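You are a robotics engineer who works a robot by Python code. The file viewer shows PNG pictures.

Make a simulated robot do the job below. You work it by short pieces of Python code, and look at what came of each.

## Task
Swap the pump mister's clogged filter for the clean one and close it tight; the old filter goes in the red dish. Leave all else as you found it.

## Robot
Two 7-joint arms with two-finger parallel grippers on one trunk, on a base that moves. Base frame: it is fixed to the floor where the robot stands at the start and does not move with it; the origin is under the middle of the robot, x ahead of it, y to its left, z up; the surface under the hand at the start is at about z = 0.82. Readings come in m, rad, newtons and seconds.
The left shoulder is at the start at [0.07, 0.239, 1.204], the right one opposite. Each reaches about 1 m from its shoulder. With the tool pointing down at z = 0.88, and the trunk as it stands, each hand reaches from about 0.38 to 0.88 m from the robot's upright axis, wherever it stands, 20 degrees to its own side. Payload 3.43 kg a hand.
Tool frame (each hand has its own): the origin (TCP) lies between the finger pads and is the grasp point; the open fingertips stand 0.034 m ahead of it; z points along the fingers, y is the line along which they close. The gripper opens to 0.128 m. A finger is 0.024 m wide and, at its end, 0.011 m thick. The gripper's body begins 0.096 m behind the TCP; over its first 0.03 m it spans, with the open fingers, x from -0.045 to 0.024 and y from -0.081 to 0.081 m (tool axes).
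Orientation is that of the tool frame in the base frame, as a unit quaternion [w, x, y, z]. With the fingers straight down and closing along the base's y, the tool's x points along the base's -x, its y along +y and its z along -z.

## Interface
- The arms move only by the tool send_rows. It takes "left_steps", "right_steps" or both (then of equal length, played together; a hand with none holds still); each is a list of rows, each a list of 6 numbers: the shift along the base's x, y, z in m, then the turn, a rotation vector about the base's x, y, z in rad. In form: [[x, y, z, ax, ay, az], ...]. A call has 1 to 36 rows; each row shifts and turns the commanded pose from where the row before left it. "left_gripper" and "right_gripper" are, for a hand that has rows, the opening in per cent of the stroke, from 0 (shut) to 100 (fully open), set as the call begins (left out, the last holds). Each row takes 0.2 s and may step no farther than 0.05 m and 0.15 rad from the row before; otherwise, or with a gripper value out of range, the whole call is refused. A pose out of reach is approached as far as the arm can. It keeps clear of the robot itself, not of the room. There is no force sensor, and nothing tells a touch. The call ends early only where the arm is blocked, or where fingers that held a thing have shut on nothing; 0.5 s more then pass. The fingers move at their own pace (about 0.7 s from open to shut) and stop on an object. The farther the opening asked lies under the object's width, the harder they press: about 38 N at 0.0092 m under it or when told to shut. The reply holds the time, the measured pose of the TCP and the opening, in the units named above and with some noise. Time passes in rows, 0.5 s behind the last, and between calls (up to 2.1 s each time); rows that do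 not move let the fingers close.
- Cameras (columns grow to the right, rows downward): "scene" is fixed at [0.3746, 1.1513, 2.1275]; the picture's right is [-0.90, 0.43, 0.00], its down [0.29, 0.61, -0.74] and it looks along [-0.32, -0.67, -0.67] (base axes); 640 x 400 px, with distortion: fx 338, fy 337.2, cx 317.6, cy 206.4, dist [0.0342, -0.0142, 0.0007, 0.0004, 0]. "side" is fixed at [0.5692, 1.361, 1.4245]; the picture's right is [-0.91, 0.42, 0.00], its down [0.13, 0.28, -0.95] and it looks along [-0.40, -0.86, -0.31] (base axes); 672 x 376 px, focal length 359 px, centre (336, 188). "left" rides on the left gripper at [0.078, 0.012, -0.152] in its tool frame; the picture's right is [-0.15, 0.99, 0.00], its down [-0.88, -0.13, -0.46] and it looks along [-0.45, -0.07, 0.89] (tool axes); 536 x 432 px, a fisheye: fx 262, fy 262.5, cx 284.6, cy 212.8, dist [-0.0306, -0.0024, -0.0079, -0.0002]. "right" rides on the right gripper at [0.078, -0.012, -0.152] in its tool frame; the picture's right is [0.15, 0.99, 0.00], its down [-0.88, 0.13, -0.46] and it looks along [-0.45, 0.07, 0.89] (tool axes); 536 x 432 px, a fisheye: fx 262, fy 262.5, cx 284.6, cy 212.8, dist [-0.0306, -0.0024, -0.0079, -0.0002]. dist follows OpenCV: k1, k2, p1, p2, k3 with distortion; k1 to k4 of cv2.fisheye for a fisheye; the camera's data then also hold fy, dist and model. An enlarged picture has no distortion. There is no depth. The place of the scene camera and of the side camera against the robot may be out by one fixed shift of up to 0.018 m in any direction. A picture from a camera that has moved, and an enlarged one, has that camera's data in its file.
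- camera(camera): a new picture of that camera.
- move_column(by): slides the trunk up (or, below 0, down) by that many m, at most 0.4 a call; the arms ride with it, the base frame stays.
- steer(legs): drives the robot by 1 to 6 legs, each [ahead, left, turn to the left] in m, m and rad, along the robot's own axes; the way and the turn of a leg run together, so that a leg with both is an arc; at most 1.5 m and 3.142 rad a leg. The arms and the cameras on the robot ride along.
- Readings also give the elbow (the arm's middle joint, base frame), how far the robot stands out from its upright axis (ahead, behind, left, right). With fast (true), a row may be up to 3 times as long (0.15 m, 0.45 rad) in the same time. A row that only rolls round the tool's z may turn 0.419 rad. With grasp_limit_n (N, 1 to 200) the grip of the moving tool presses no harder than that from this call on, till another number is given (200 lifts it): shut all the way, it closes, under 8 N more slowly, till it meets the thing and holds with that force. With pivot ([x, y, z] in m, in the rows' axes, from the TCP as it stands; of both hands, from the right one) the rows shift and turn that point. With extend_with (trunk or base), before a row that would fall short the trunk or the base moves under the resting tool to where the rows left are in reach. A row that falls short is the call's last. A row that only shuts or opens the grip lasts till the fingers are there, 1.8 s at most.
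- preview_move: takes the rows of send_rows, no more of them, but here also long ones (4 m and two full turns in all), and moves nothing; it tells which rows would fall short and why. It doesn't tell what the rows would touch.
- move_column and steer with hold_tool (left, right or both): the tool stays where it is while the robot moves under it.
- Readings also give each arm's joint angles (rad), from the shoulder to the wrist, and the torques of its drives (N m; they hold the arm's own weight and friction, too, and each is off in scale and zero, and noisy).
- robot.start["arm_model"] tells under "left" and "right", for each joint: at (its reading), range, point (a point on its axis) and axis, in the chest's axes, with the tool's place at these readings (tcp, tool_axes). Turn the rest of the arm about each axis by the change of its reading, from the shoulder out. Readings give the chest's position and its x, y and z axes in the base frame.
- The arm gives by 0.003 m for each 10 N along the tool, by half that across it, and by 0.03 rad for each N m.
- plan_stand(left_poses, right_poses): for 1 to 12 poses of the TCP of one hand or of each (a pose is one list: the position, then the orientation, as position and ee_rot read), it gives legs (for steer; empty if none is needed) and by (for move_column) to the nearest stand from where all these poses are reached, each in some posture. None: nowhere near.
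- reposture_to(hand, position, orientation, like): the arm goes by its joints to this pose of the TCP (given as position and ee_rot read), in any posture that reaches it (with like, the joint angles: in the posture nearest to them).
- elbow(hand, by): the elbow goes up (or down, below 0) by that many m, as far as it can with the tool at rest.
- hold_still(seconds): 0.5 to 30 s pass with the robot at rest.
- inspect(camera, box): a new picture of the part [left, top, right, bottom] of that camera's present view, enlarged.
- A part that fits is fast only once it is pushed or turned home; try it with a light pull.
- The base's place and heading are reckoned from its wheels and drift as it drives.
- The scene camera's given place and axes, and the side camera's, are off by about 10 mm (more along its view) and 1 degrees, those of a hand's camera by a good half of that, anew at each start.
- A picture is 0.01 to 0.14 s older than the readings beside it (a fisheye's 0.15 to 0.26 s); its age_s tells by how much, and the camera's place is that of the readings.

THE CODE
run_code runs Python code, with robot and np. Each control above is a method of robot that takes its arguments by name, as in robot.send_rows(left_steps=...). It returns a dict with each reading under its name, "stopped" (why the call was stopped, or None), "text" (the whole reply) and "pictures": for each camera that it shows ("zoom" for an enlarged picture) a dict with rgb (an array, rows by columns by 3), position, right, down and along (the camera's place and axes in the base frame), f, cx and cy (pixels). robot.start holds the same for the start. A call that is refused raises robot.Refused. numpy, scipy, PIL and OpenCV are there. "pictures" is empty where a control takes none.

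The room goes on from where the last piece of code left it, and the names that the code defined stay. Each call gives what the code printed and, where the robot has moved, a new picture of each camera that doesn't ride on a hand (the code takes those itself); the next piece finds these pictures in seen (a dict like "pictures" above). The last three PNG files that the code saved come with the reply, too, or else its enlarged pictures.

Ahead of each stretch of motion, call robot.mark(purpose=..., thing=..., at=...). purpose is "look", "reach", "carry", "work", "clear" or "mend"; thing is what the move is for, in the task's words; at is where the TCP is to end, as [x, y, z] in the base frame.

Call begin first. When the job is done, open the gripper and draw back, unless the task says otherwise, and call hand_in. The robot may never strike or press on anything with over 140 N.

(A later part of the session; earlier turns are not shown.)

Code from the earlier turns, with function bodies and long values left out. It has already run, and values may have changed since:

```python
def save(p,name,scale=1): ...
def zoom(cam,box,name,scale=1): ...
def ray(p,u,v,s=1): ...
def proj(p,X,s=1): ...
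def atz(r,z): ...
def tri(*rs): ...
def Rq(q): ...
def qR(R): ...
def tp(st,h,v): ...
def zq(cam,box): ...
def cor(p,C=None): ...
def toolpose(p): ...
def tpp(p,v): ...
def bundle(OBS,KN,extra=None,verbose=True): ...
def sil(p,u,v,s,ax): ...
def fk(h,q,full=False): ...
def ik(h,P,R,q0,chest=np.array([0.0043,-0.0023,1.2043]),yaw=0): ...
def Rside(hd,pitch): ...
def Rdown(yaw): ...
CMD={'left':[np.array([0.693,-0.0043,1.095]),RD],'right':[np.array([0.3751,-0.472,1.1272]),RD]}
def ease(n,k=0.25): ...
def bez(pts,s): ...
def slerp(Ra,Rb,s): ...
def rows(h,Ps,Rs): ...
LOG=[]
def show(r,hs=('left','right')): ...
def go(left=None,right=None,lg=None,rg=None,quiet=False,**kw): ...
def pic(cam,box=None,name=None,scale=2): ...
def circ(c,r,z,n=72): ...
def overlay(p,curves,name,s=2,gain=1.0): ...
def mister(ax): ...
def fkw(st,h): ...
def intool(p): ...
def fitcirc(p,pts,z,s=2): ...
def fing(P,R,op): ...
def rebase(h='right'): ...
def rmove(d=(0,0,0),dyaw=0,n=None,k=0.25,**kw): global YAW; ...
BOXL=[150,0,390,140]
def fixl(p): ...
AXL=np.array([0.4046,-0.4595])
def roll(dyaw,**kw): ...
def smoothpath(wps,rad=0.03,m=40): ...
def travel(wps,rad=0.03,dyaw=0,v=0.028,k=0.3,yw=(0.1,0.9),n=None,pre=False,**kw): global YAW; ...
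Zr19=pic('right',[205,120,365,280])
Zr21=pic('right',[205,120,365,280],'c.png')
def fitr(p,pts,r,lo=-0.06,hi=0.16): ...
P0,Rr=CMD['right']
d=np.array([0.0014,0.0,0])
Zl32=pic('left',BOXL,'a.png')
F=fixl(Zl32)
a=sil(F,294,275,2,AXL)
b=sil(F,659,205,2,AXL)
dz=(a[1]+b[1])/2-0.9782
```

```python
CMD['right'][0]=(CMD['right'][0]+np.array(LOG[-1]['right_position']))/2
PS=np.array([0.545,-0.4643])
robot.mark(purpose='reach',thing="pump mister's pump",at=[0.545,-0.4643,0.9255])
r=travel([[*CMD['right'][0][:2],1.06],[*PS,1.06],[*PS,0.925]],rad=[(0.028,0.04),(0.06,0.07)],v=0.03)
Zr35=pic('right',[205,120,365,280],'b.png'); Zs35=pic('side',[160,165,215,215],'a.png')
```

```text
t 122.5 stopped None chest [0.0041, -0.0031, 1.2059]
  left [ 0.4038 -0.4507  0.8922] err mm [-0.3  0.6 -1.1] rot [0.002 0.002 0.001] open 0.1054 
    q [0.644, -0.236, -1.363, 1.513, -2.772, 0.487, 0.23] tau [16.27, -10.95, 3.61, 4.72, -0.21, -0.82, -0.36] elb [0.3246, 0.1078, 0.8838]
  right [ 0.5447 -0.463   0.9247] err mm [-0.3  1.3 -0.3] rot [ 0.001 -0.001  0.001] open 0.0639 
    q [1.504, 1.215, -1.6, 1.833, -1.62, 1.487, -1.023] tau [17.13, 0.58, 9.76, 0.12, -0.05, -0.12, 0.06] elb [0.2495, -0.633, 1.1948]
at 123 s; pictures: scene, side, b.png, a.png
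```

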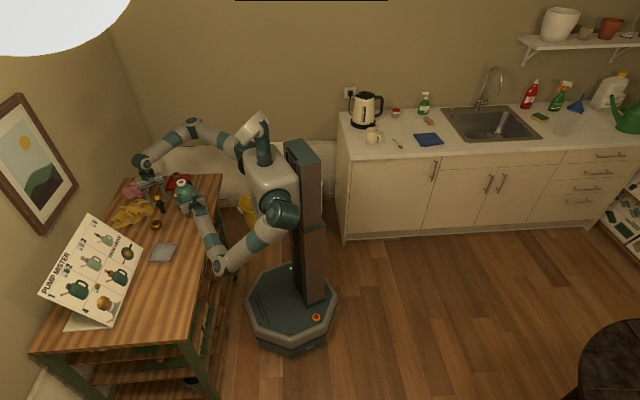

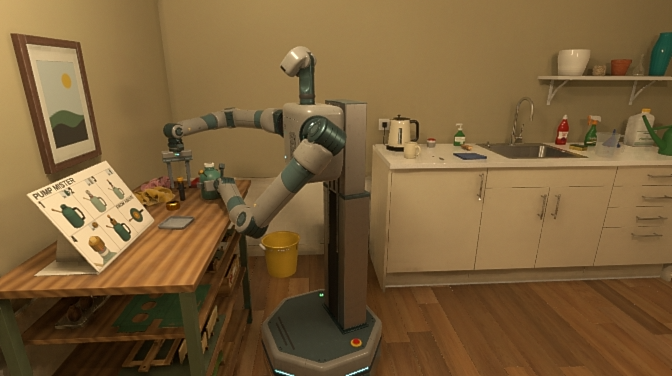

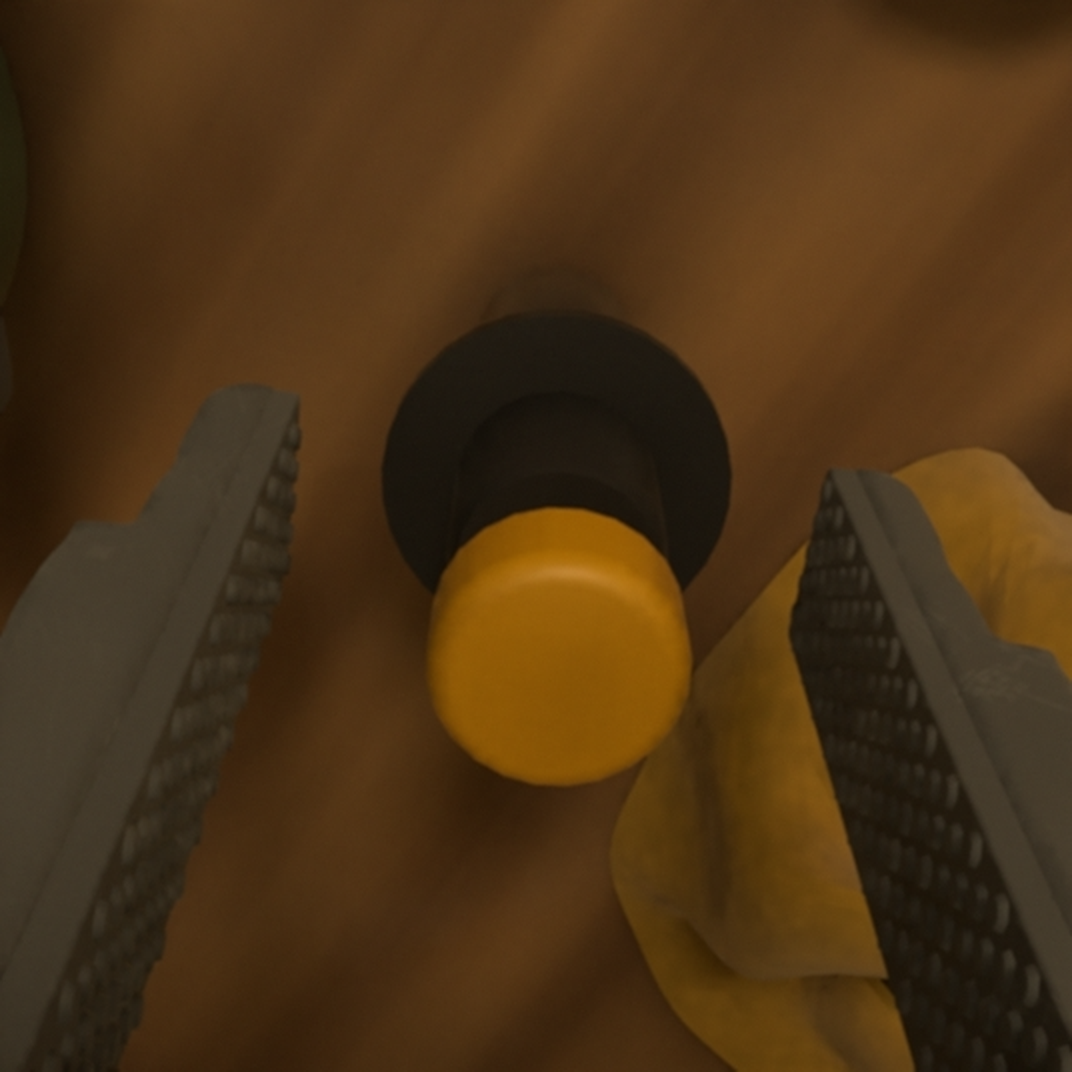

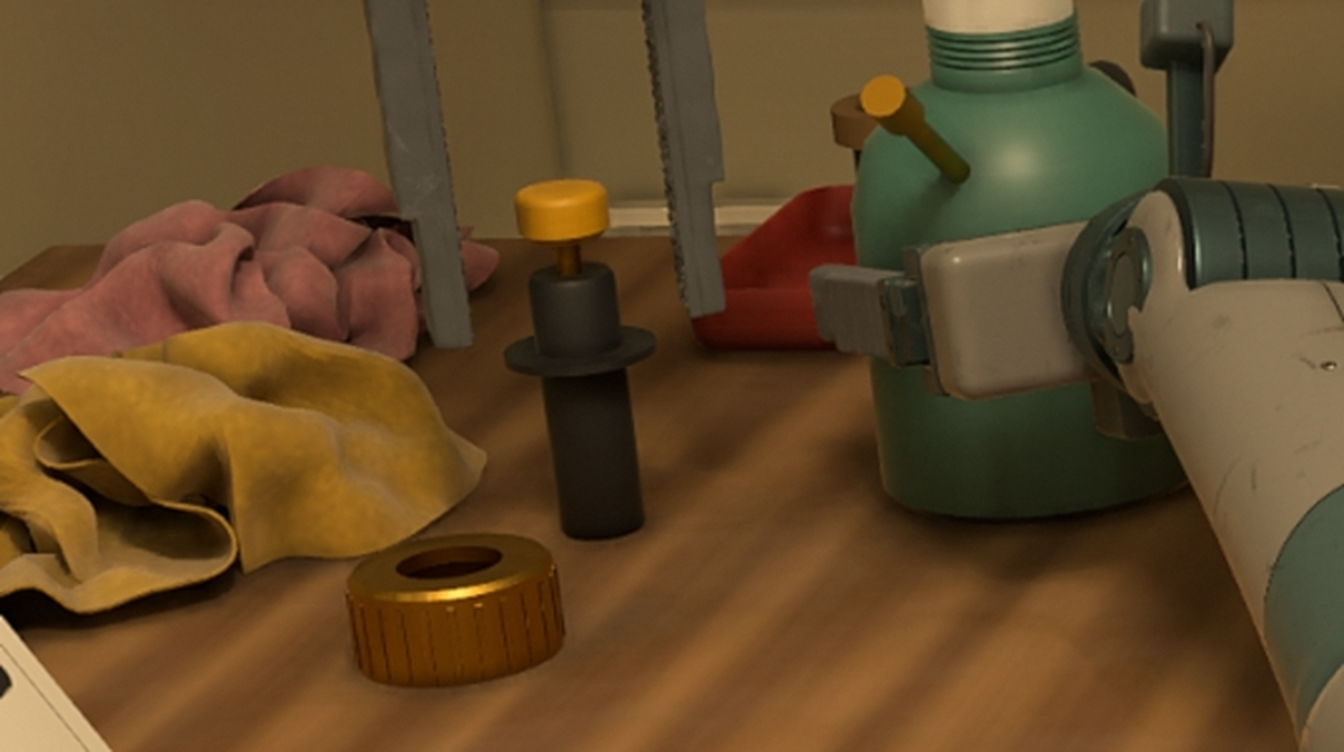

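```python
rmove((0,0.0005,-0.0005),n=1,k=0,rg=30,quiet=True)
rmove(n=1,rg=0)
Zr36=pic('right',[205,120,365,280],'c.png')
assert 0.023<LOG[-1]['right_opening']<0.029
CMD['right'][0]=(CMD['right'][0]+np.array(LOG[-1]['right_position']))/2
RA=np.array([0.4058,-0.4605])
robot.mark(purpose='carry',thing="pump mister's pump",at=[0.4058,-0.4605,1.036])
r=travel([[*CMD['right'][0][:2],1.135],[*RA,1.128],[*RA,1.105]],rad=[(0.09,0.07),(0.04,0.016)],v=0.028,k=0.35)
```

```text
t 123.8 stopped None chest [0.0041, -0.0032, 1.2059]
  left [ 0.4038 -0.4507  0.8922] err mm [-0.3  0.6 -1.1] rot [ 0.002  0.002 -0.001] open 0.1054 
    q [0.644, -0.236, -1.363, 1.513, -2.772, 0.485, 0.23] tau [16.26, -10.04, 4.19, 5.68, -0.38, -0.86, -0.11] elb [0.3246, 0.1078, 0.8838]
  right [ 0.5445 -0.4628  0.9246] err mm [-0.5  1.   0.1] rot [ 0.003  0.003 -0.   ] open 0.0257 
    q [1.504, 1.215, -1.6, 1.831, -1.616, 1.489, -1.025] tau [17.0, 0.3, 10.01, 0.32, -0.09, -0.09, 0.05] elb [0.2482, -0.628, 1.1947]
t 128.1 stopped None chest [0.0037, -0.0039, 1.2053]
  left [ 0.4038 -0.4508  0.8922] err mm [-0.3  0.5 -1.1] rot [ 0.002  0.002 -0.001] open 0.1054 
    q [0.644, -0.236, -1.363, 1.511, -2.77, 0.485, 0.23] tau [15.77, -9.97, 3.7, 4.88, -0.32, -0.98, -0.53] elb [0.3217, 0.1101, 0.8848]
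  right [ 0.4061 -0.4606  1.105 ] err mm [ 0.3 -0.1  0. ] rot [ 0.003  0.003 -0.   ] open 0.0257 
    q [1.824, 1.436, -1.419, 2.173, -1.304, 1.88, -0.862] tau [10.48, -6.13, 8.16, -2.22, -0.08, -0.15, 0.03] elb [0.1549, -0.6605, 1.2324]
at 128 s; pictures: scene, side, c.png
```

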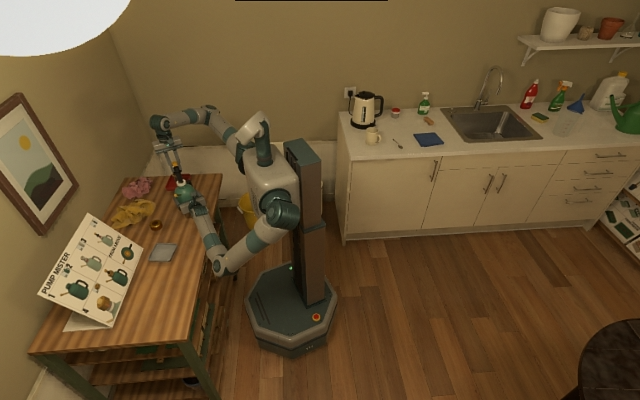

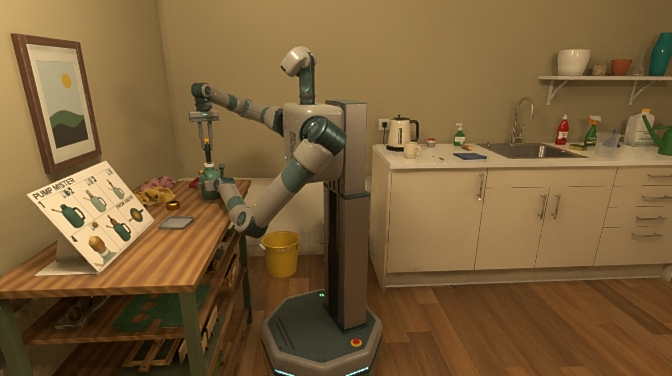

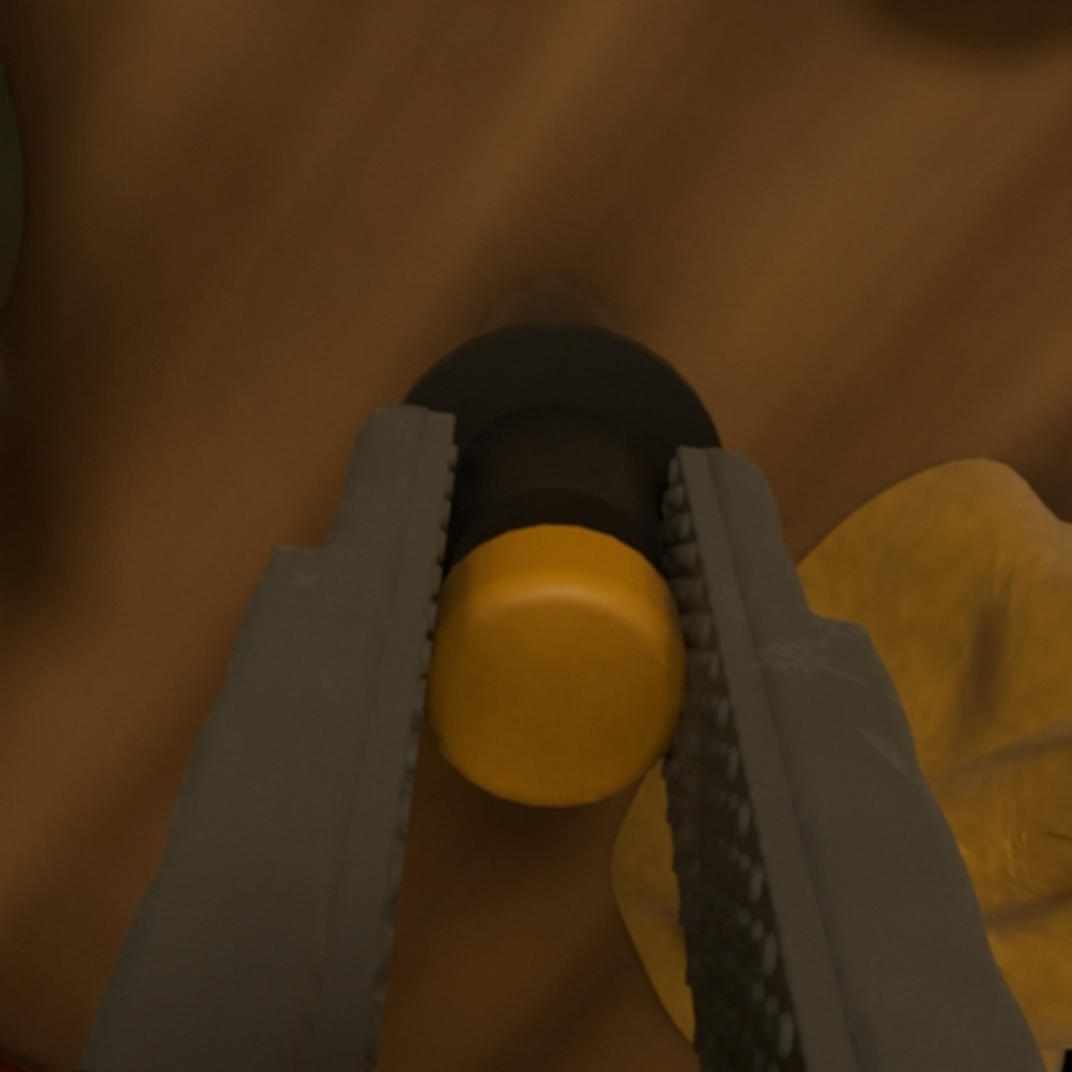

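```python
Zl37=pic('left',BOXL,'a.png'); Zr37=pic('right',[205,120,365,280],'b.png')
```

```text
at 128 s; pictures: a.png, b.png
```

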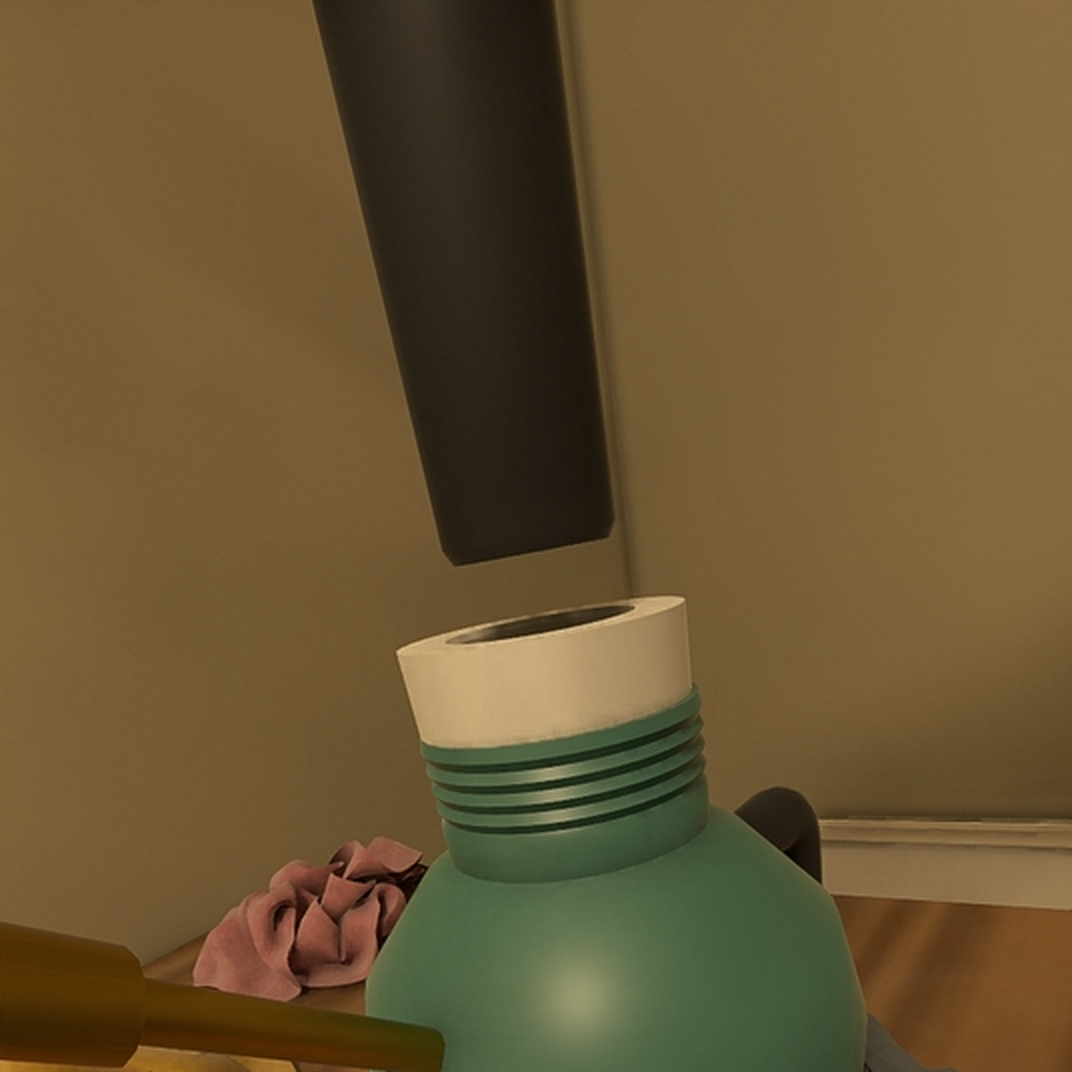

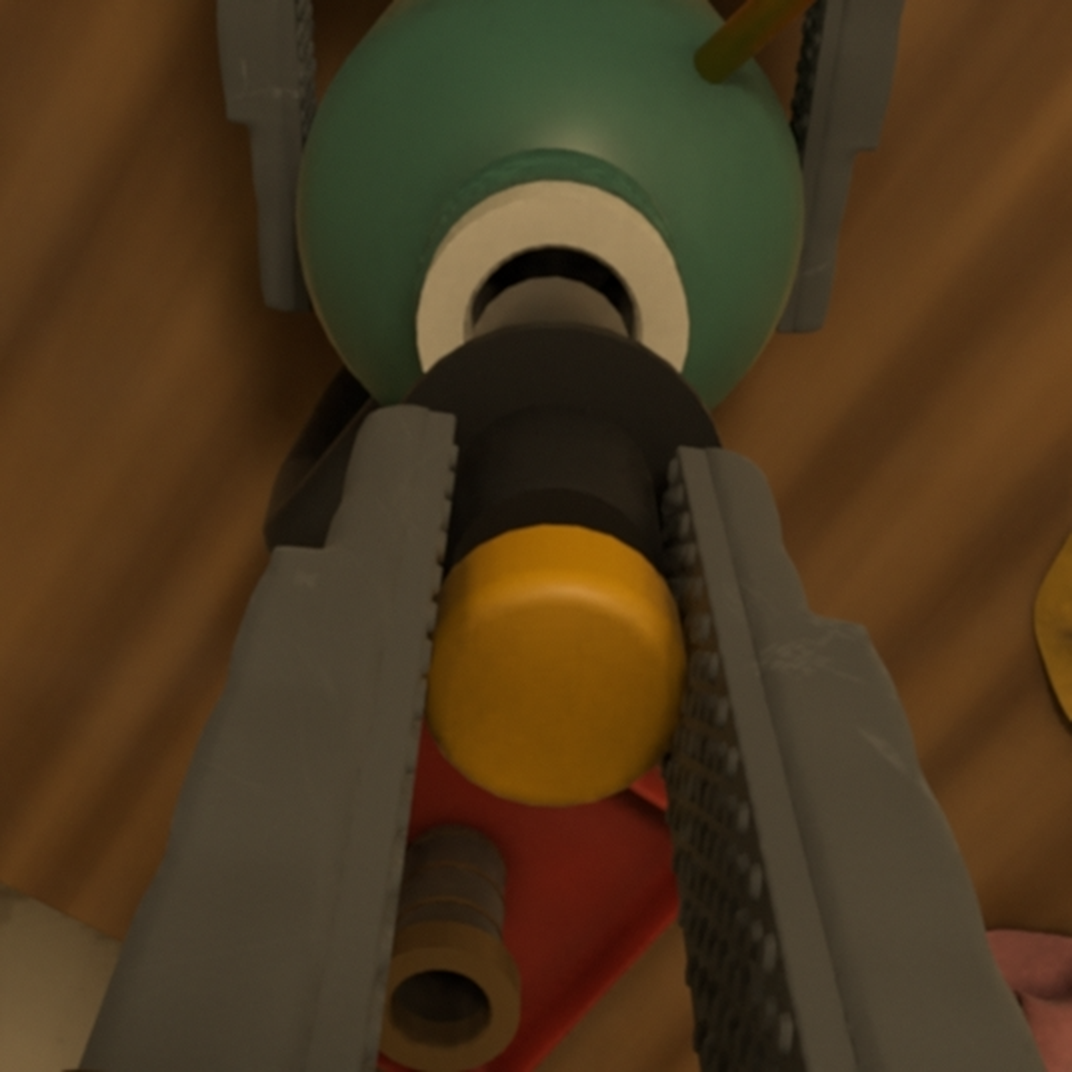

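```python
F=fixl(Zl37)
a=sil(F,443,549,2,AXL); b=sil(F,615,520,2,AXL); c=sil(F,444,642,2,AXL); d=sil(F,636,606,2,AXL); print(a,b,c,d,sil(F,455,565,2,AXL),sil(F,397,652,2,AXL),sil(F,686,599,2,AXL))
for Z,vp,vh,zp,zh in ((Zr37,277,246,1.105-(a[1]+b[1])/2,1.105-0.990),(Zr21,270,236,1.1149-1.011,1.1149-0.99)):
    c=cor(intool(Z)); print('pump',atz(ray(c,552,vp,2),zp),'hole',atz(ray(c,552,vh,2),zh))
print(fitcirc(intool(Zr37),[(416,325),(690,325),(422,372),(685,372),(552,185)],0.115))
```

```text
(0.0127, 1.0009) (0.0126, 1.0006) (0.0158, 0.99) (0.0143, 0.9901) (0.0115, 0.9989) (0.0231, 0.99) (0.0219, 0.99)
pump [ 0.0119 -0.0015  0.1042] hole [ 0.0143 -0.0018  0.115 ]
pump [ 0.0131 -0.0017  0.1039] hole [ 0.0136 -0.0016  0.1249]
(array([0.0006, 0.0005]), np.float64(0.0235), np.float64(0.0005))
at 128 s; pictures: none, as the robot has not moved
```

```python
P0,Rr=CMD['right']; d=np.array([0.0005,0.0007,0])
r=go(right=([P0+d*0.8+[0,0,-0.002],P0+d+[0,0,-0.005],P0+d+[0,0,-0.009],P0+d+[0,0,-0.014],P0+d+[0,0,-0.018]],[Rr]*5))
Zl38=pic('left',BOXL,'a.png'); Zr38=pic('right',[235,130,335,230],'b.png')
```

```text
t 129.6 stopped None chest [0.0037, -0.0039, 1.2053]
  left [ 0.4038 -0.4508  0.8922] err mm [-0.3  0.5 -1.1] rot [ 0.002  0.002 -0.001] open 0.1054 
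    q [0.644, -0.236, -1.363, 1.511, -2.77, 0.485, 0.23] tau [14.49, -9.25, 3.31, 4.81, -0.57, -0.62, -0.41] elb [0.3217, 0.1101, 0.8848]
  right [ 0.4077 -0.461   1.0854] err mm [ 1.4 -1.2 -1.6] rot [ 0.003  0.003 -0.   ] open 0.0257 
    q [1.787, 1.447, -1.435, 2.19, -1.339, 1.84, -0.867] tau [10.54, -4.23, 8.27, -1.12, -0.04, -0.14, 0.1] elb [0.1536, -0.6608, 1.2292]
at 130 s; pictures: scene, side, a.png, b.png
```

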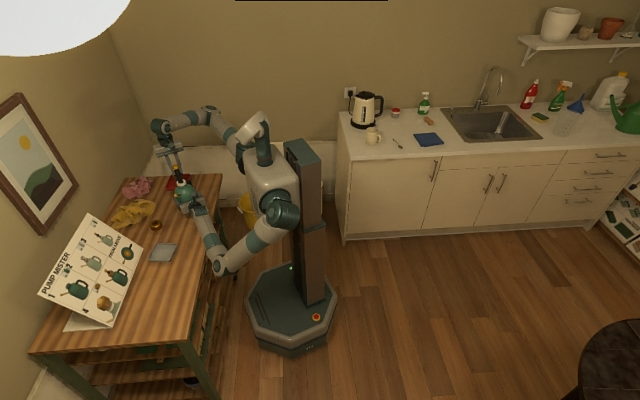

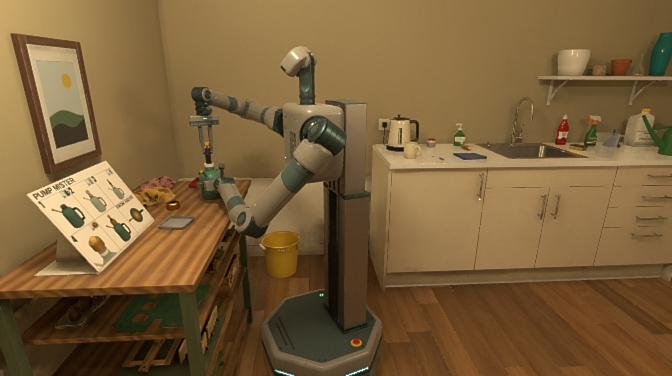

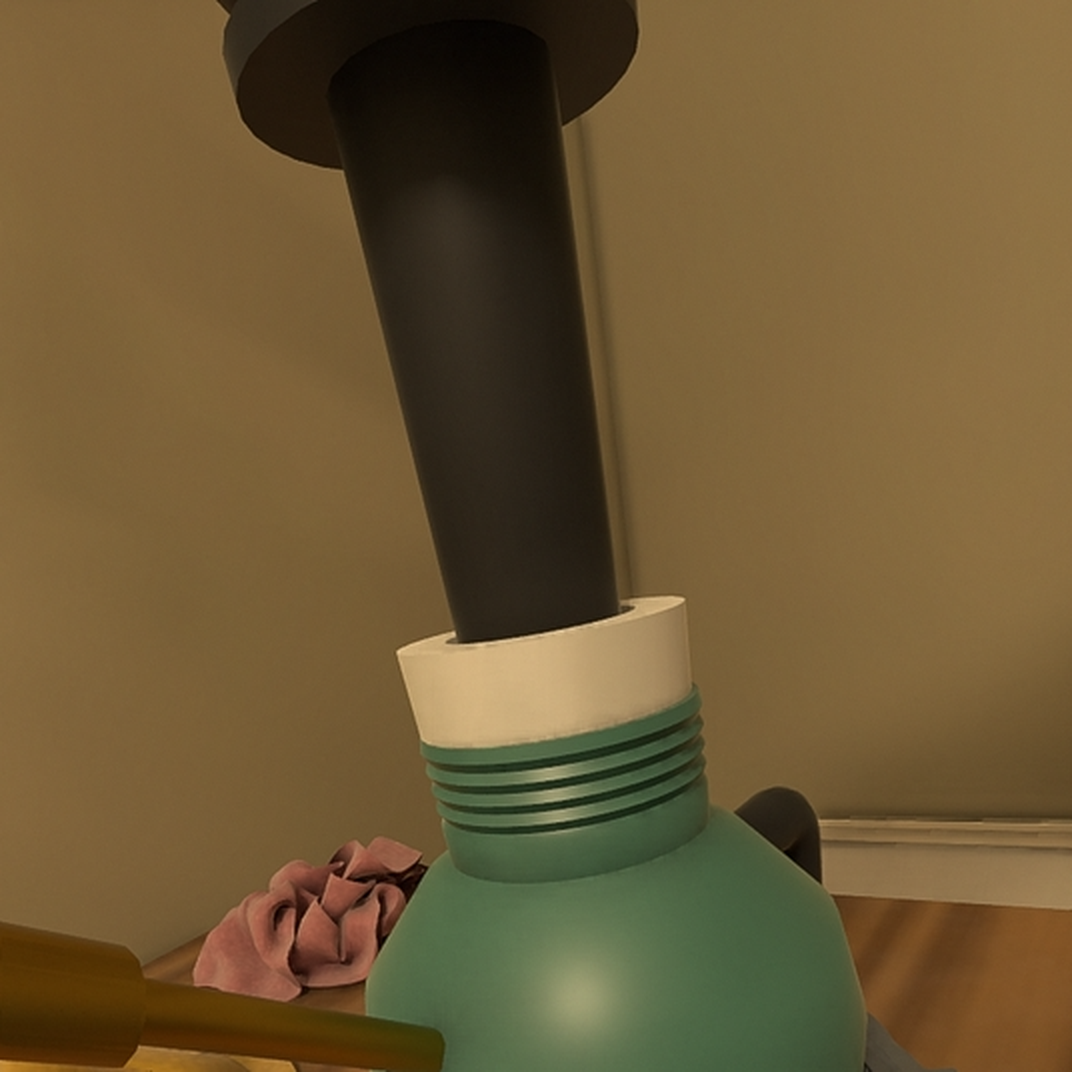

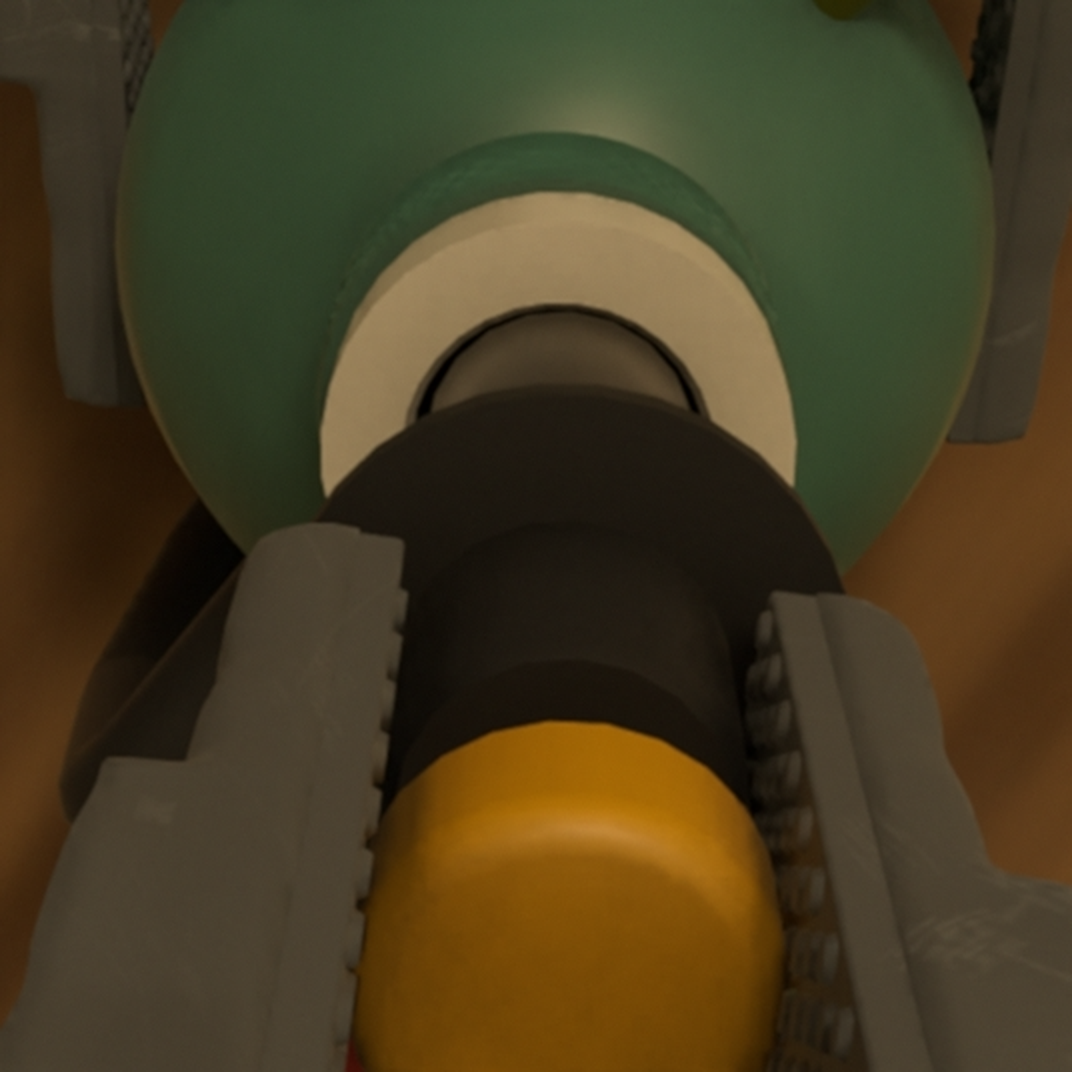

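```python
r=rmove((-0.0012,0,-0.047),n=9,k=0.35)
Zl39=pic('left',BOXL,'a.png'); Zr39=pic('right',[205,120,365,280],'b.png'); save(Zr19,'c.png',2)
```

```text
t 131.6 stopped None chest [0.0037, -0.0039, 1.2053]
  left [ 0.4038 -0.4508  0.8922] err mm [-0.3  0.5 -1.1] rot [ 0.002  0.002 -0.001] open 0.1054 
    q [0.646, -0.236, -1.363, 1.511, -2.77, 0.485, 0.23] tau [16.72, -9.63, 4.11, 5.83, -0.39, -0.78, -0.2] elb [0.3217, 0.1101, 0.8848]
  right [ 0.4041 -0.4605  1.0407] err mm [-1.  -0.7  0.7] rot [ 0.003  0.003 -0.   ] open 0.0257 
    q [1.698, 1.478, -1.475, 2.231, -1.422, 1.74, -0.88] tau [10.0, -2.49, 8.42, -0.61, -0.03, -0.11, -0.02] elb [0.1411, -0.6614, 1.2197]
at 132 s; pictures: scene, side, a.png, b.png, c.png
```

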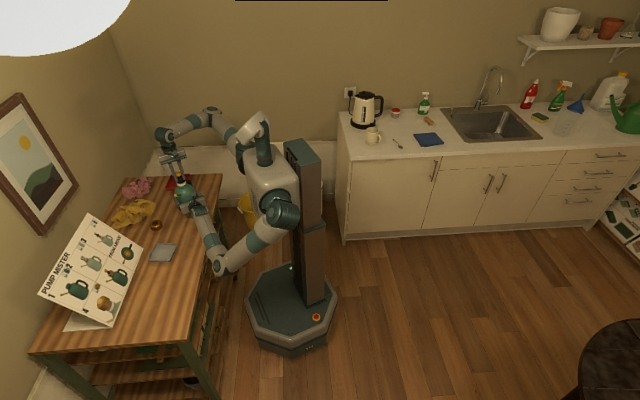

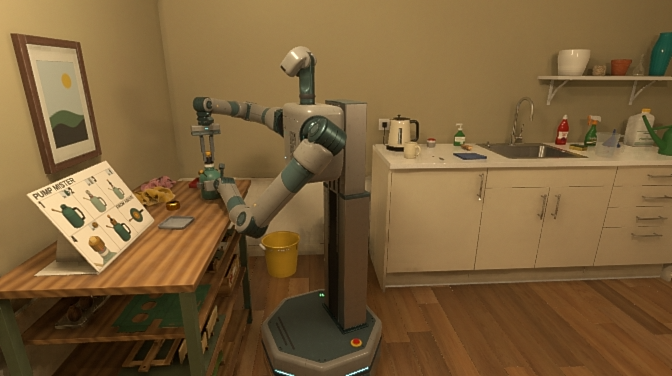

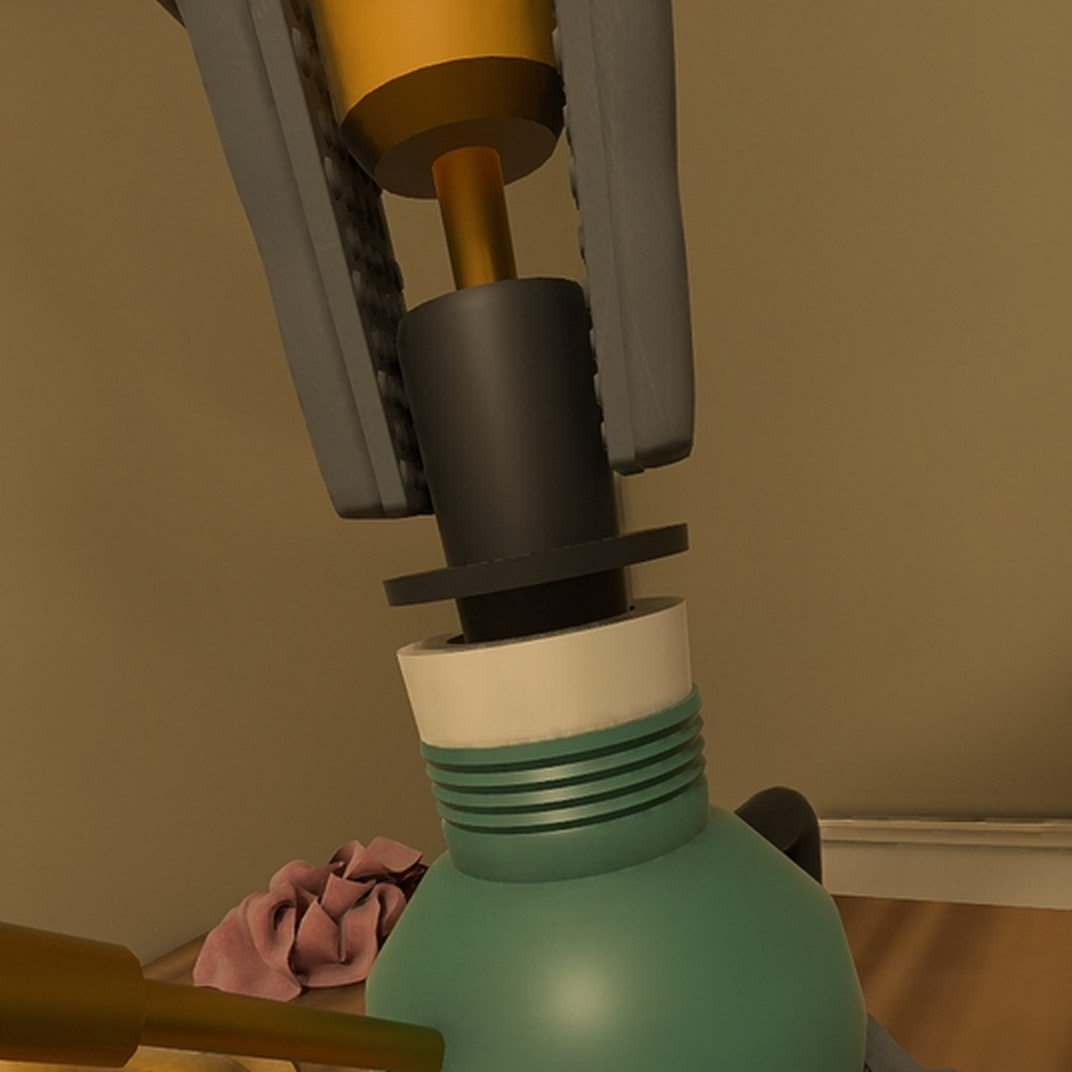

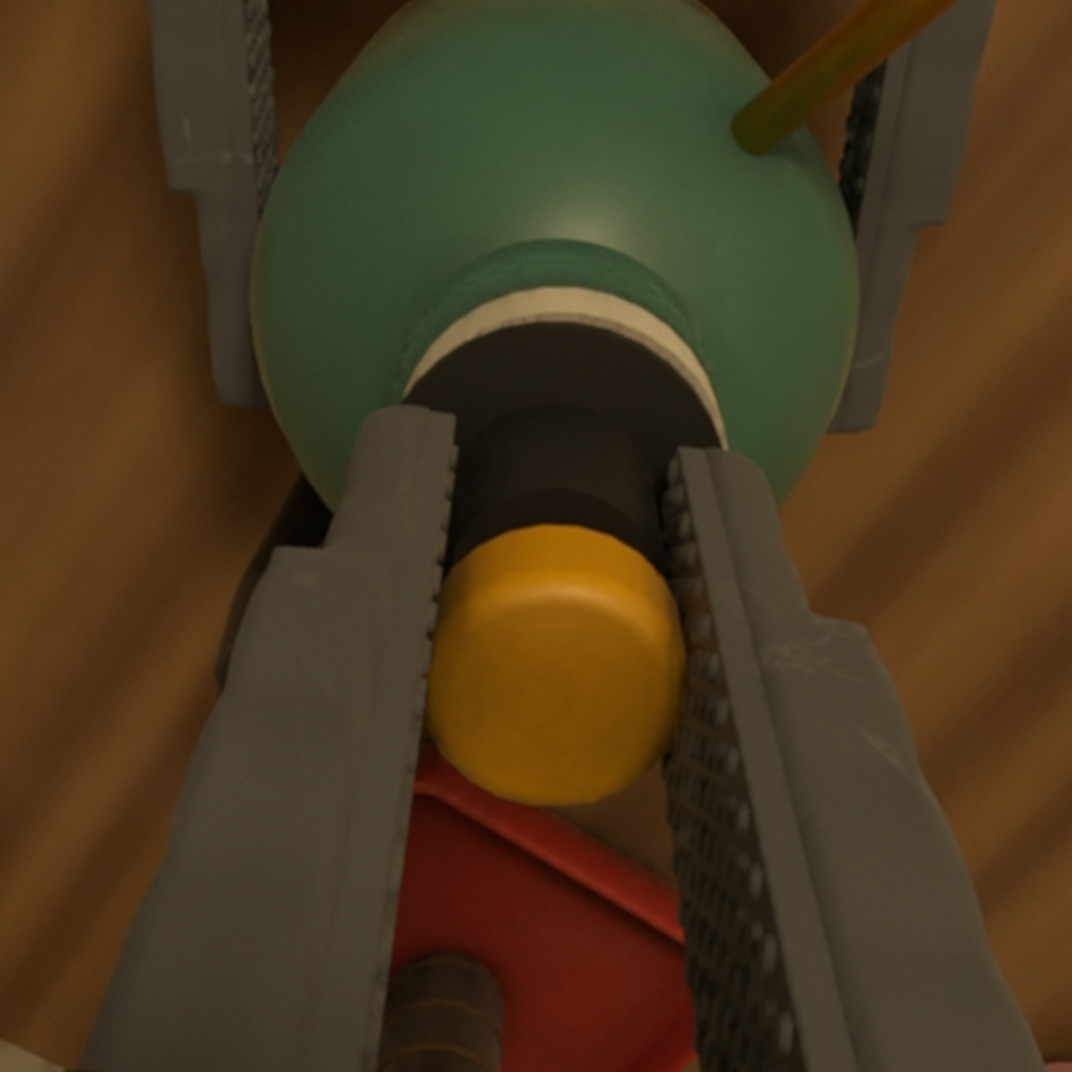

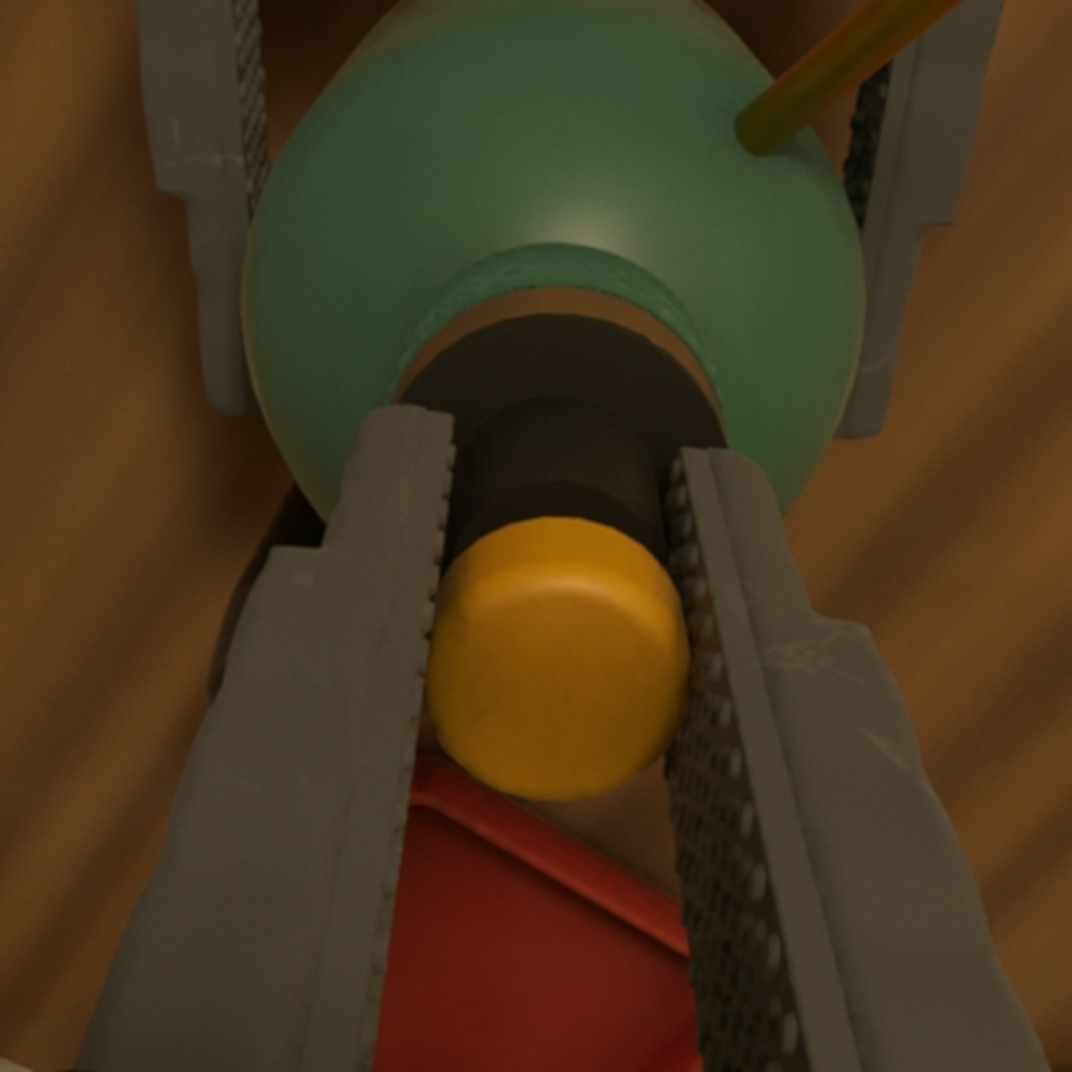

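```python
robot.mark(purpose='work',thing="pump mister's pump",at=[0.405,-0.46,1.035])
P0,Rr=CMD['right']; d=np.array([0.0,0.0008,0])
r=go(right=([P0+d+[0,0,-0.002],P0+d+[0,0,-0.004],P0+d+[0,0,-0.006],P0+d+[0,0,-0.008],P0+d+[0,0,-0.0105]],[Rr]*5))
Zl40=pic('left',BOXL,'a.png'); Zr40=pic('right',[205,120,365,280],'b.png')
```

```text
t 132.8 stopped None chest [0.0025, -0.002, 1.2064]
  left [ 0.4038 -0.4507  0.8922] err mm [-0.3  0.6 -1.1] rot [ 0.002  0.002 -0.001] open 0.1054 
    q [0.648, -0.236, -1.365, 1.506, -2.766, 0.48, 0.23] tau [13.0, -11.67, 3.24, 6.57, -0.7, -0.7, -0.33] elb [0.3216, 0.1068, 0.8823]
  right [ 0.4052 -0.4595  1.0363] err mm [ 0.1 -0.5  6.8] rot [0.003 0.    0.001] open 0.0257 
    q [1.684, 1.478, -1.478, 2.229, -1.436, 1.726, -0.88] tau [4.07, -4.18, 3.52, -0.76, -0.08, -1.0, 0.05] elb [0.1388, -0.662, 1.2151]
at 133 s; pictures: scene, side, a.png, b.png
```

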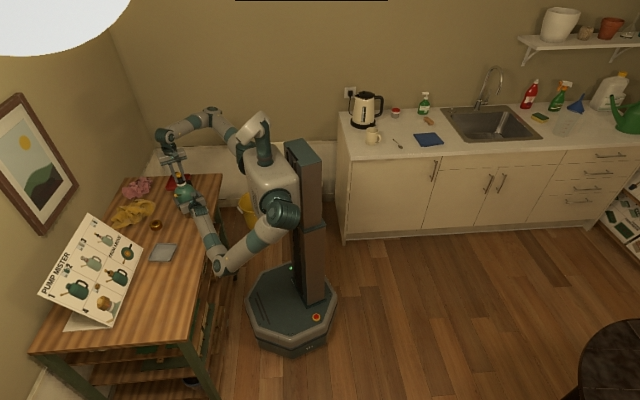

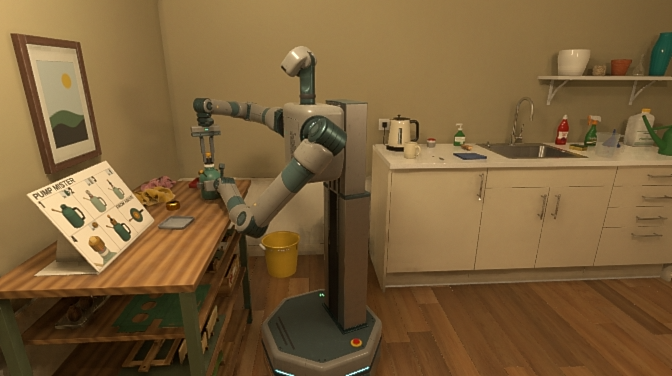

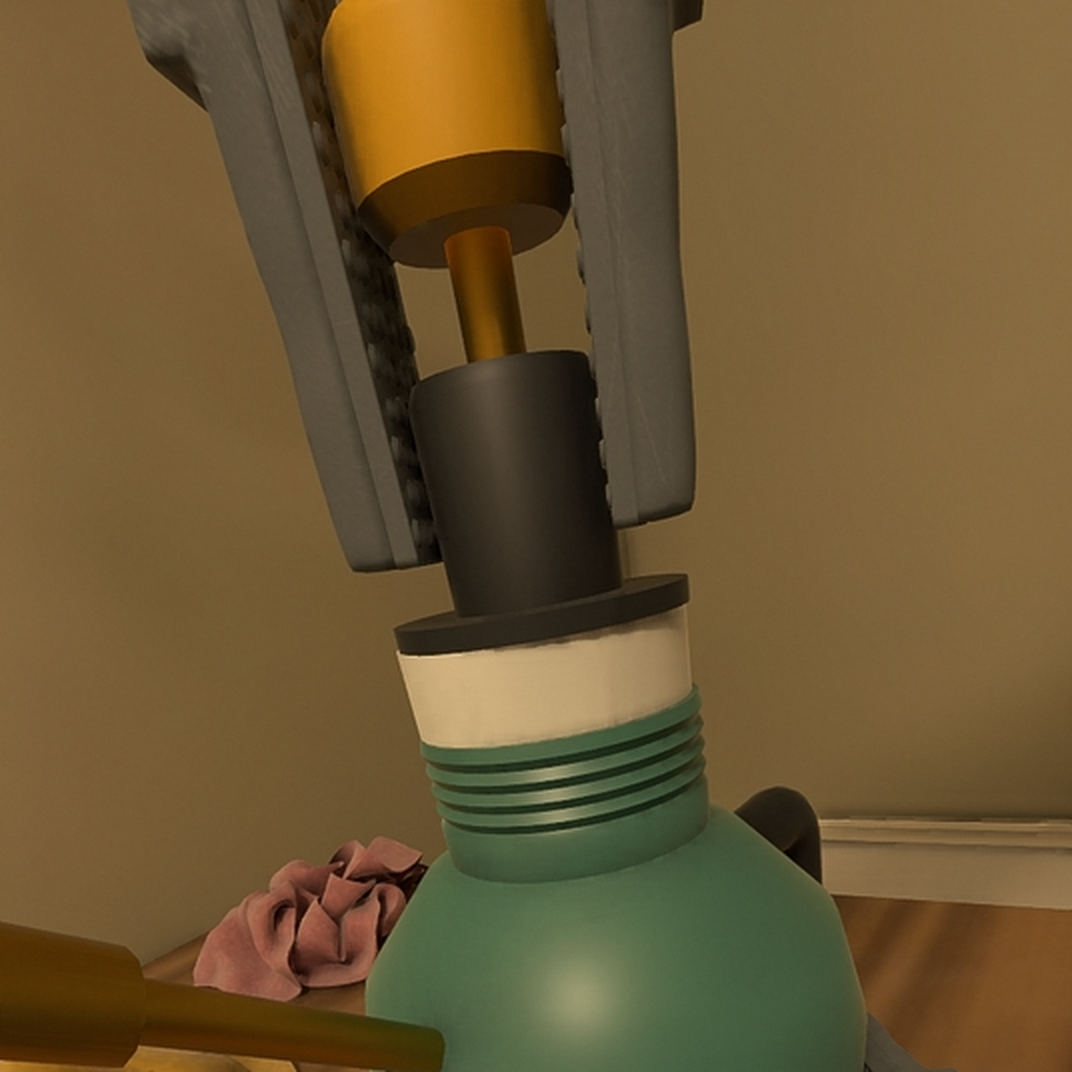

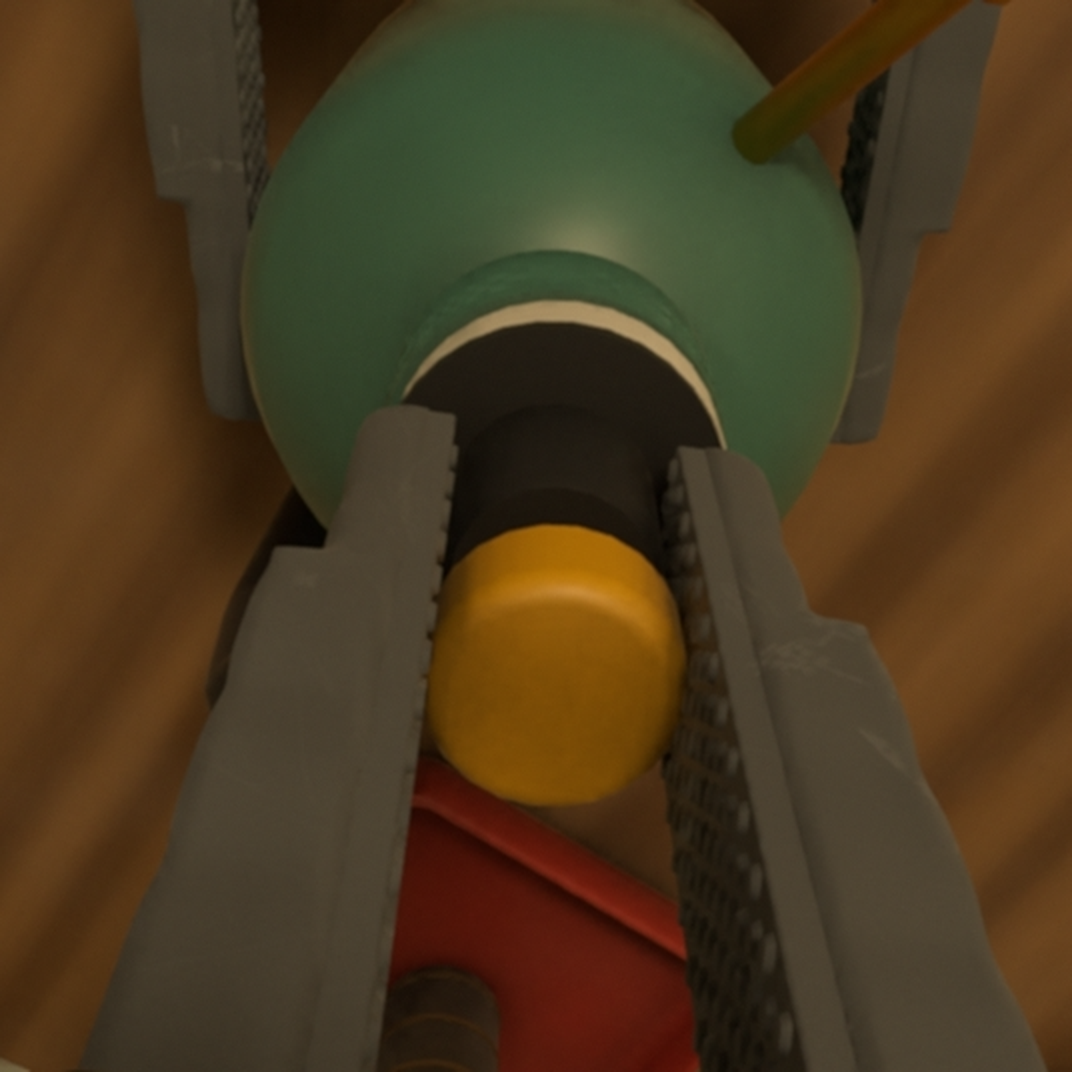

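```python
robot.mark(purpose='clear',thing="pump mister's pump",at=[0.405,-0.46,1.035])
rmove((0,0,0.0045),n=1,k=0,quiet=True)
rmove(n=1,rg=62)
CMD['right'][0]=(CMD['right'][0]+np.array(LOG[-1]['right_position']))/2
CS=np.array([0.590,-0.3592])
robot.mark(purpose='reach',thing="pump mister's collar",at=[0.59,-0.3592,0.859])
r=travel([[*CMD['right'][0][:2],1.112],[*CS,1.10],[*CS,0.859]],rad=[(0.022,0.03),(0.08,0.11)],v=0.036)
Zl41=pic('left',BOXL,'a.png'); Zr41=pic('right',[205,120,365,280],'b.png'); Zs41=pic('side',[160,170,210,215],'c.png')
```

```text
t 134.0 stopped None chest [0.0031, -0.0023, 1.2041]
  left [ 0.4038 -0.4506  0.8922] err mm [-0.3  0.7 -1.1] rot [0.002 0.002 0.001] open 0.1054 
    q [0.646, -0.236, -1.363, 1.511, -2.77, 0.485, 0.23] tau [14.4, -9.35, 3.38, 4.97, -0.63, -0.78, -0.42] elb [0.3204, 0.1085, 0.8826]
  right [ 0.4051 -0.4588  1.0328] err mm [ 0.   0.2 -1.2] rot [0.004 0.002 0.001] open 0.0799 
    q [1.679, 1.478, -1.477, 2.234, -1.438, 1.723, -0.876] tau [9.69, -2.99, 8.47, -0.77, -0.05, -0.11, 0.01] elb [0.1409, -0.6641, 1.2194]
t 138.4 stopped None chest [0.0038, -0.0026, 1.2059]
  left [ 0.4038 -0.4507  0.8922] err mm [-0.3  0.6 -1.1] rot [0.002 0.002 0.001] open 0.1054 
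    q [0.644, -0.236, -1.363, 1.511, -2.772, 0.487, 0.23] tau [14.83, -10.48, 4.04, 4.42, -0.59, -0.87, -0.33] elb [0.3234, 0.1065, 0.8819]
  right [ 0.5893 -0.3605  0.8598] err mm [-0.7 -1.3  0.8] rot [0.003 0.003 0.001] open 0.0799 
    q [1.405, 0.972, -1.628, 1.766, -1.702, 1.398, -0.836] tau [21.18, 1.68, 9.48, 1.12, -0.05, -0.1, 0.07] elb [0.3344, -0.5754, 1.1612]
at 138 s; pictures: scene, side, a.png, b.png, c.png
```

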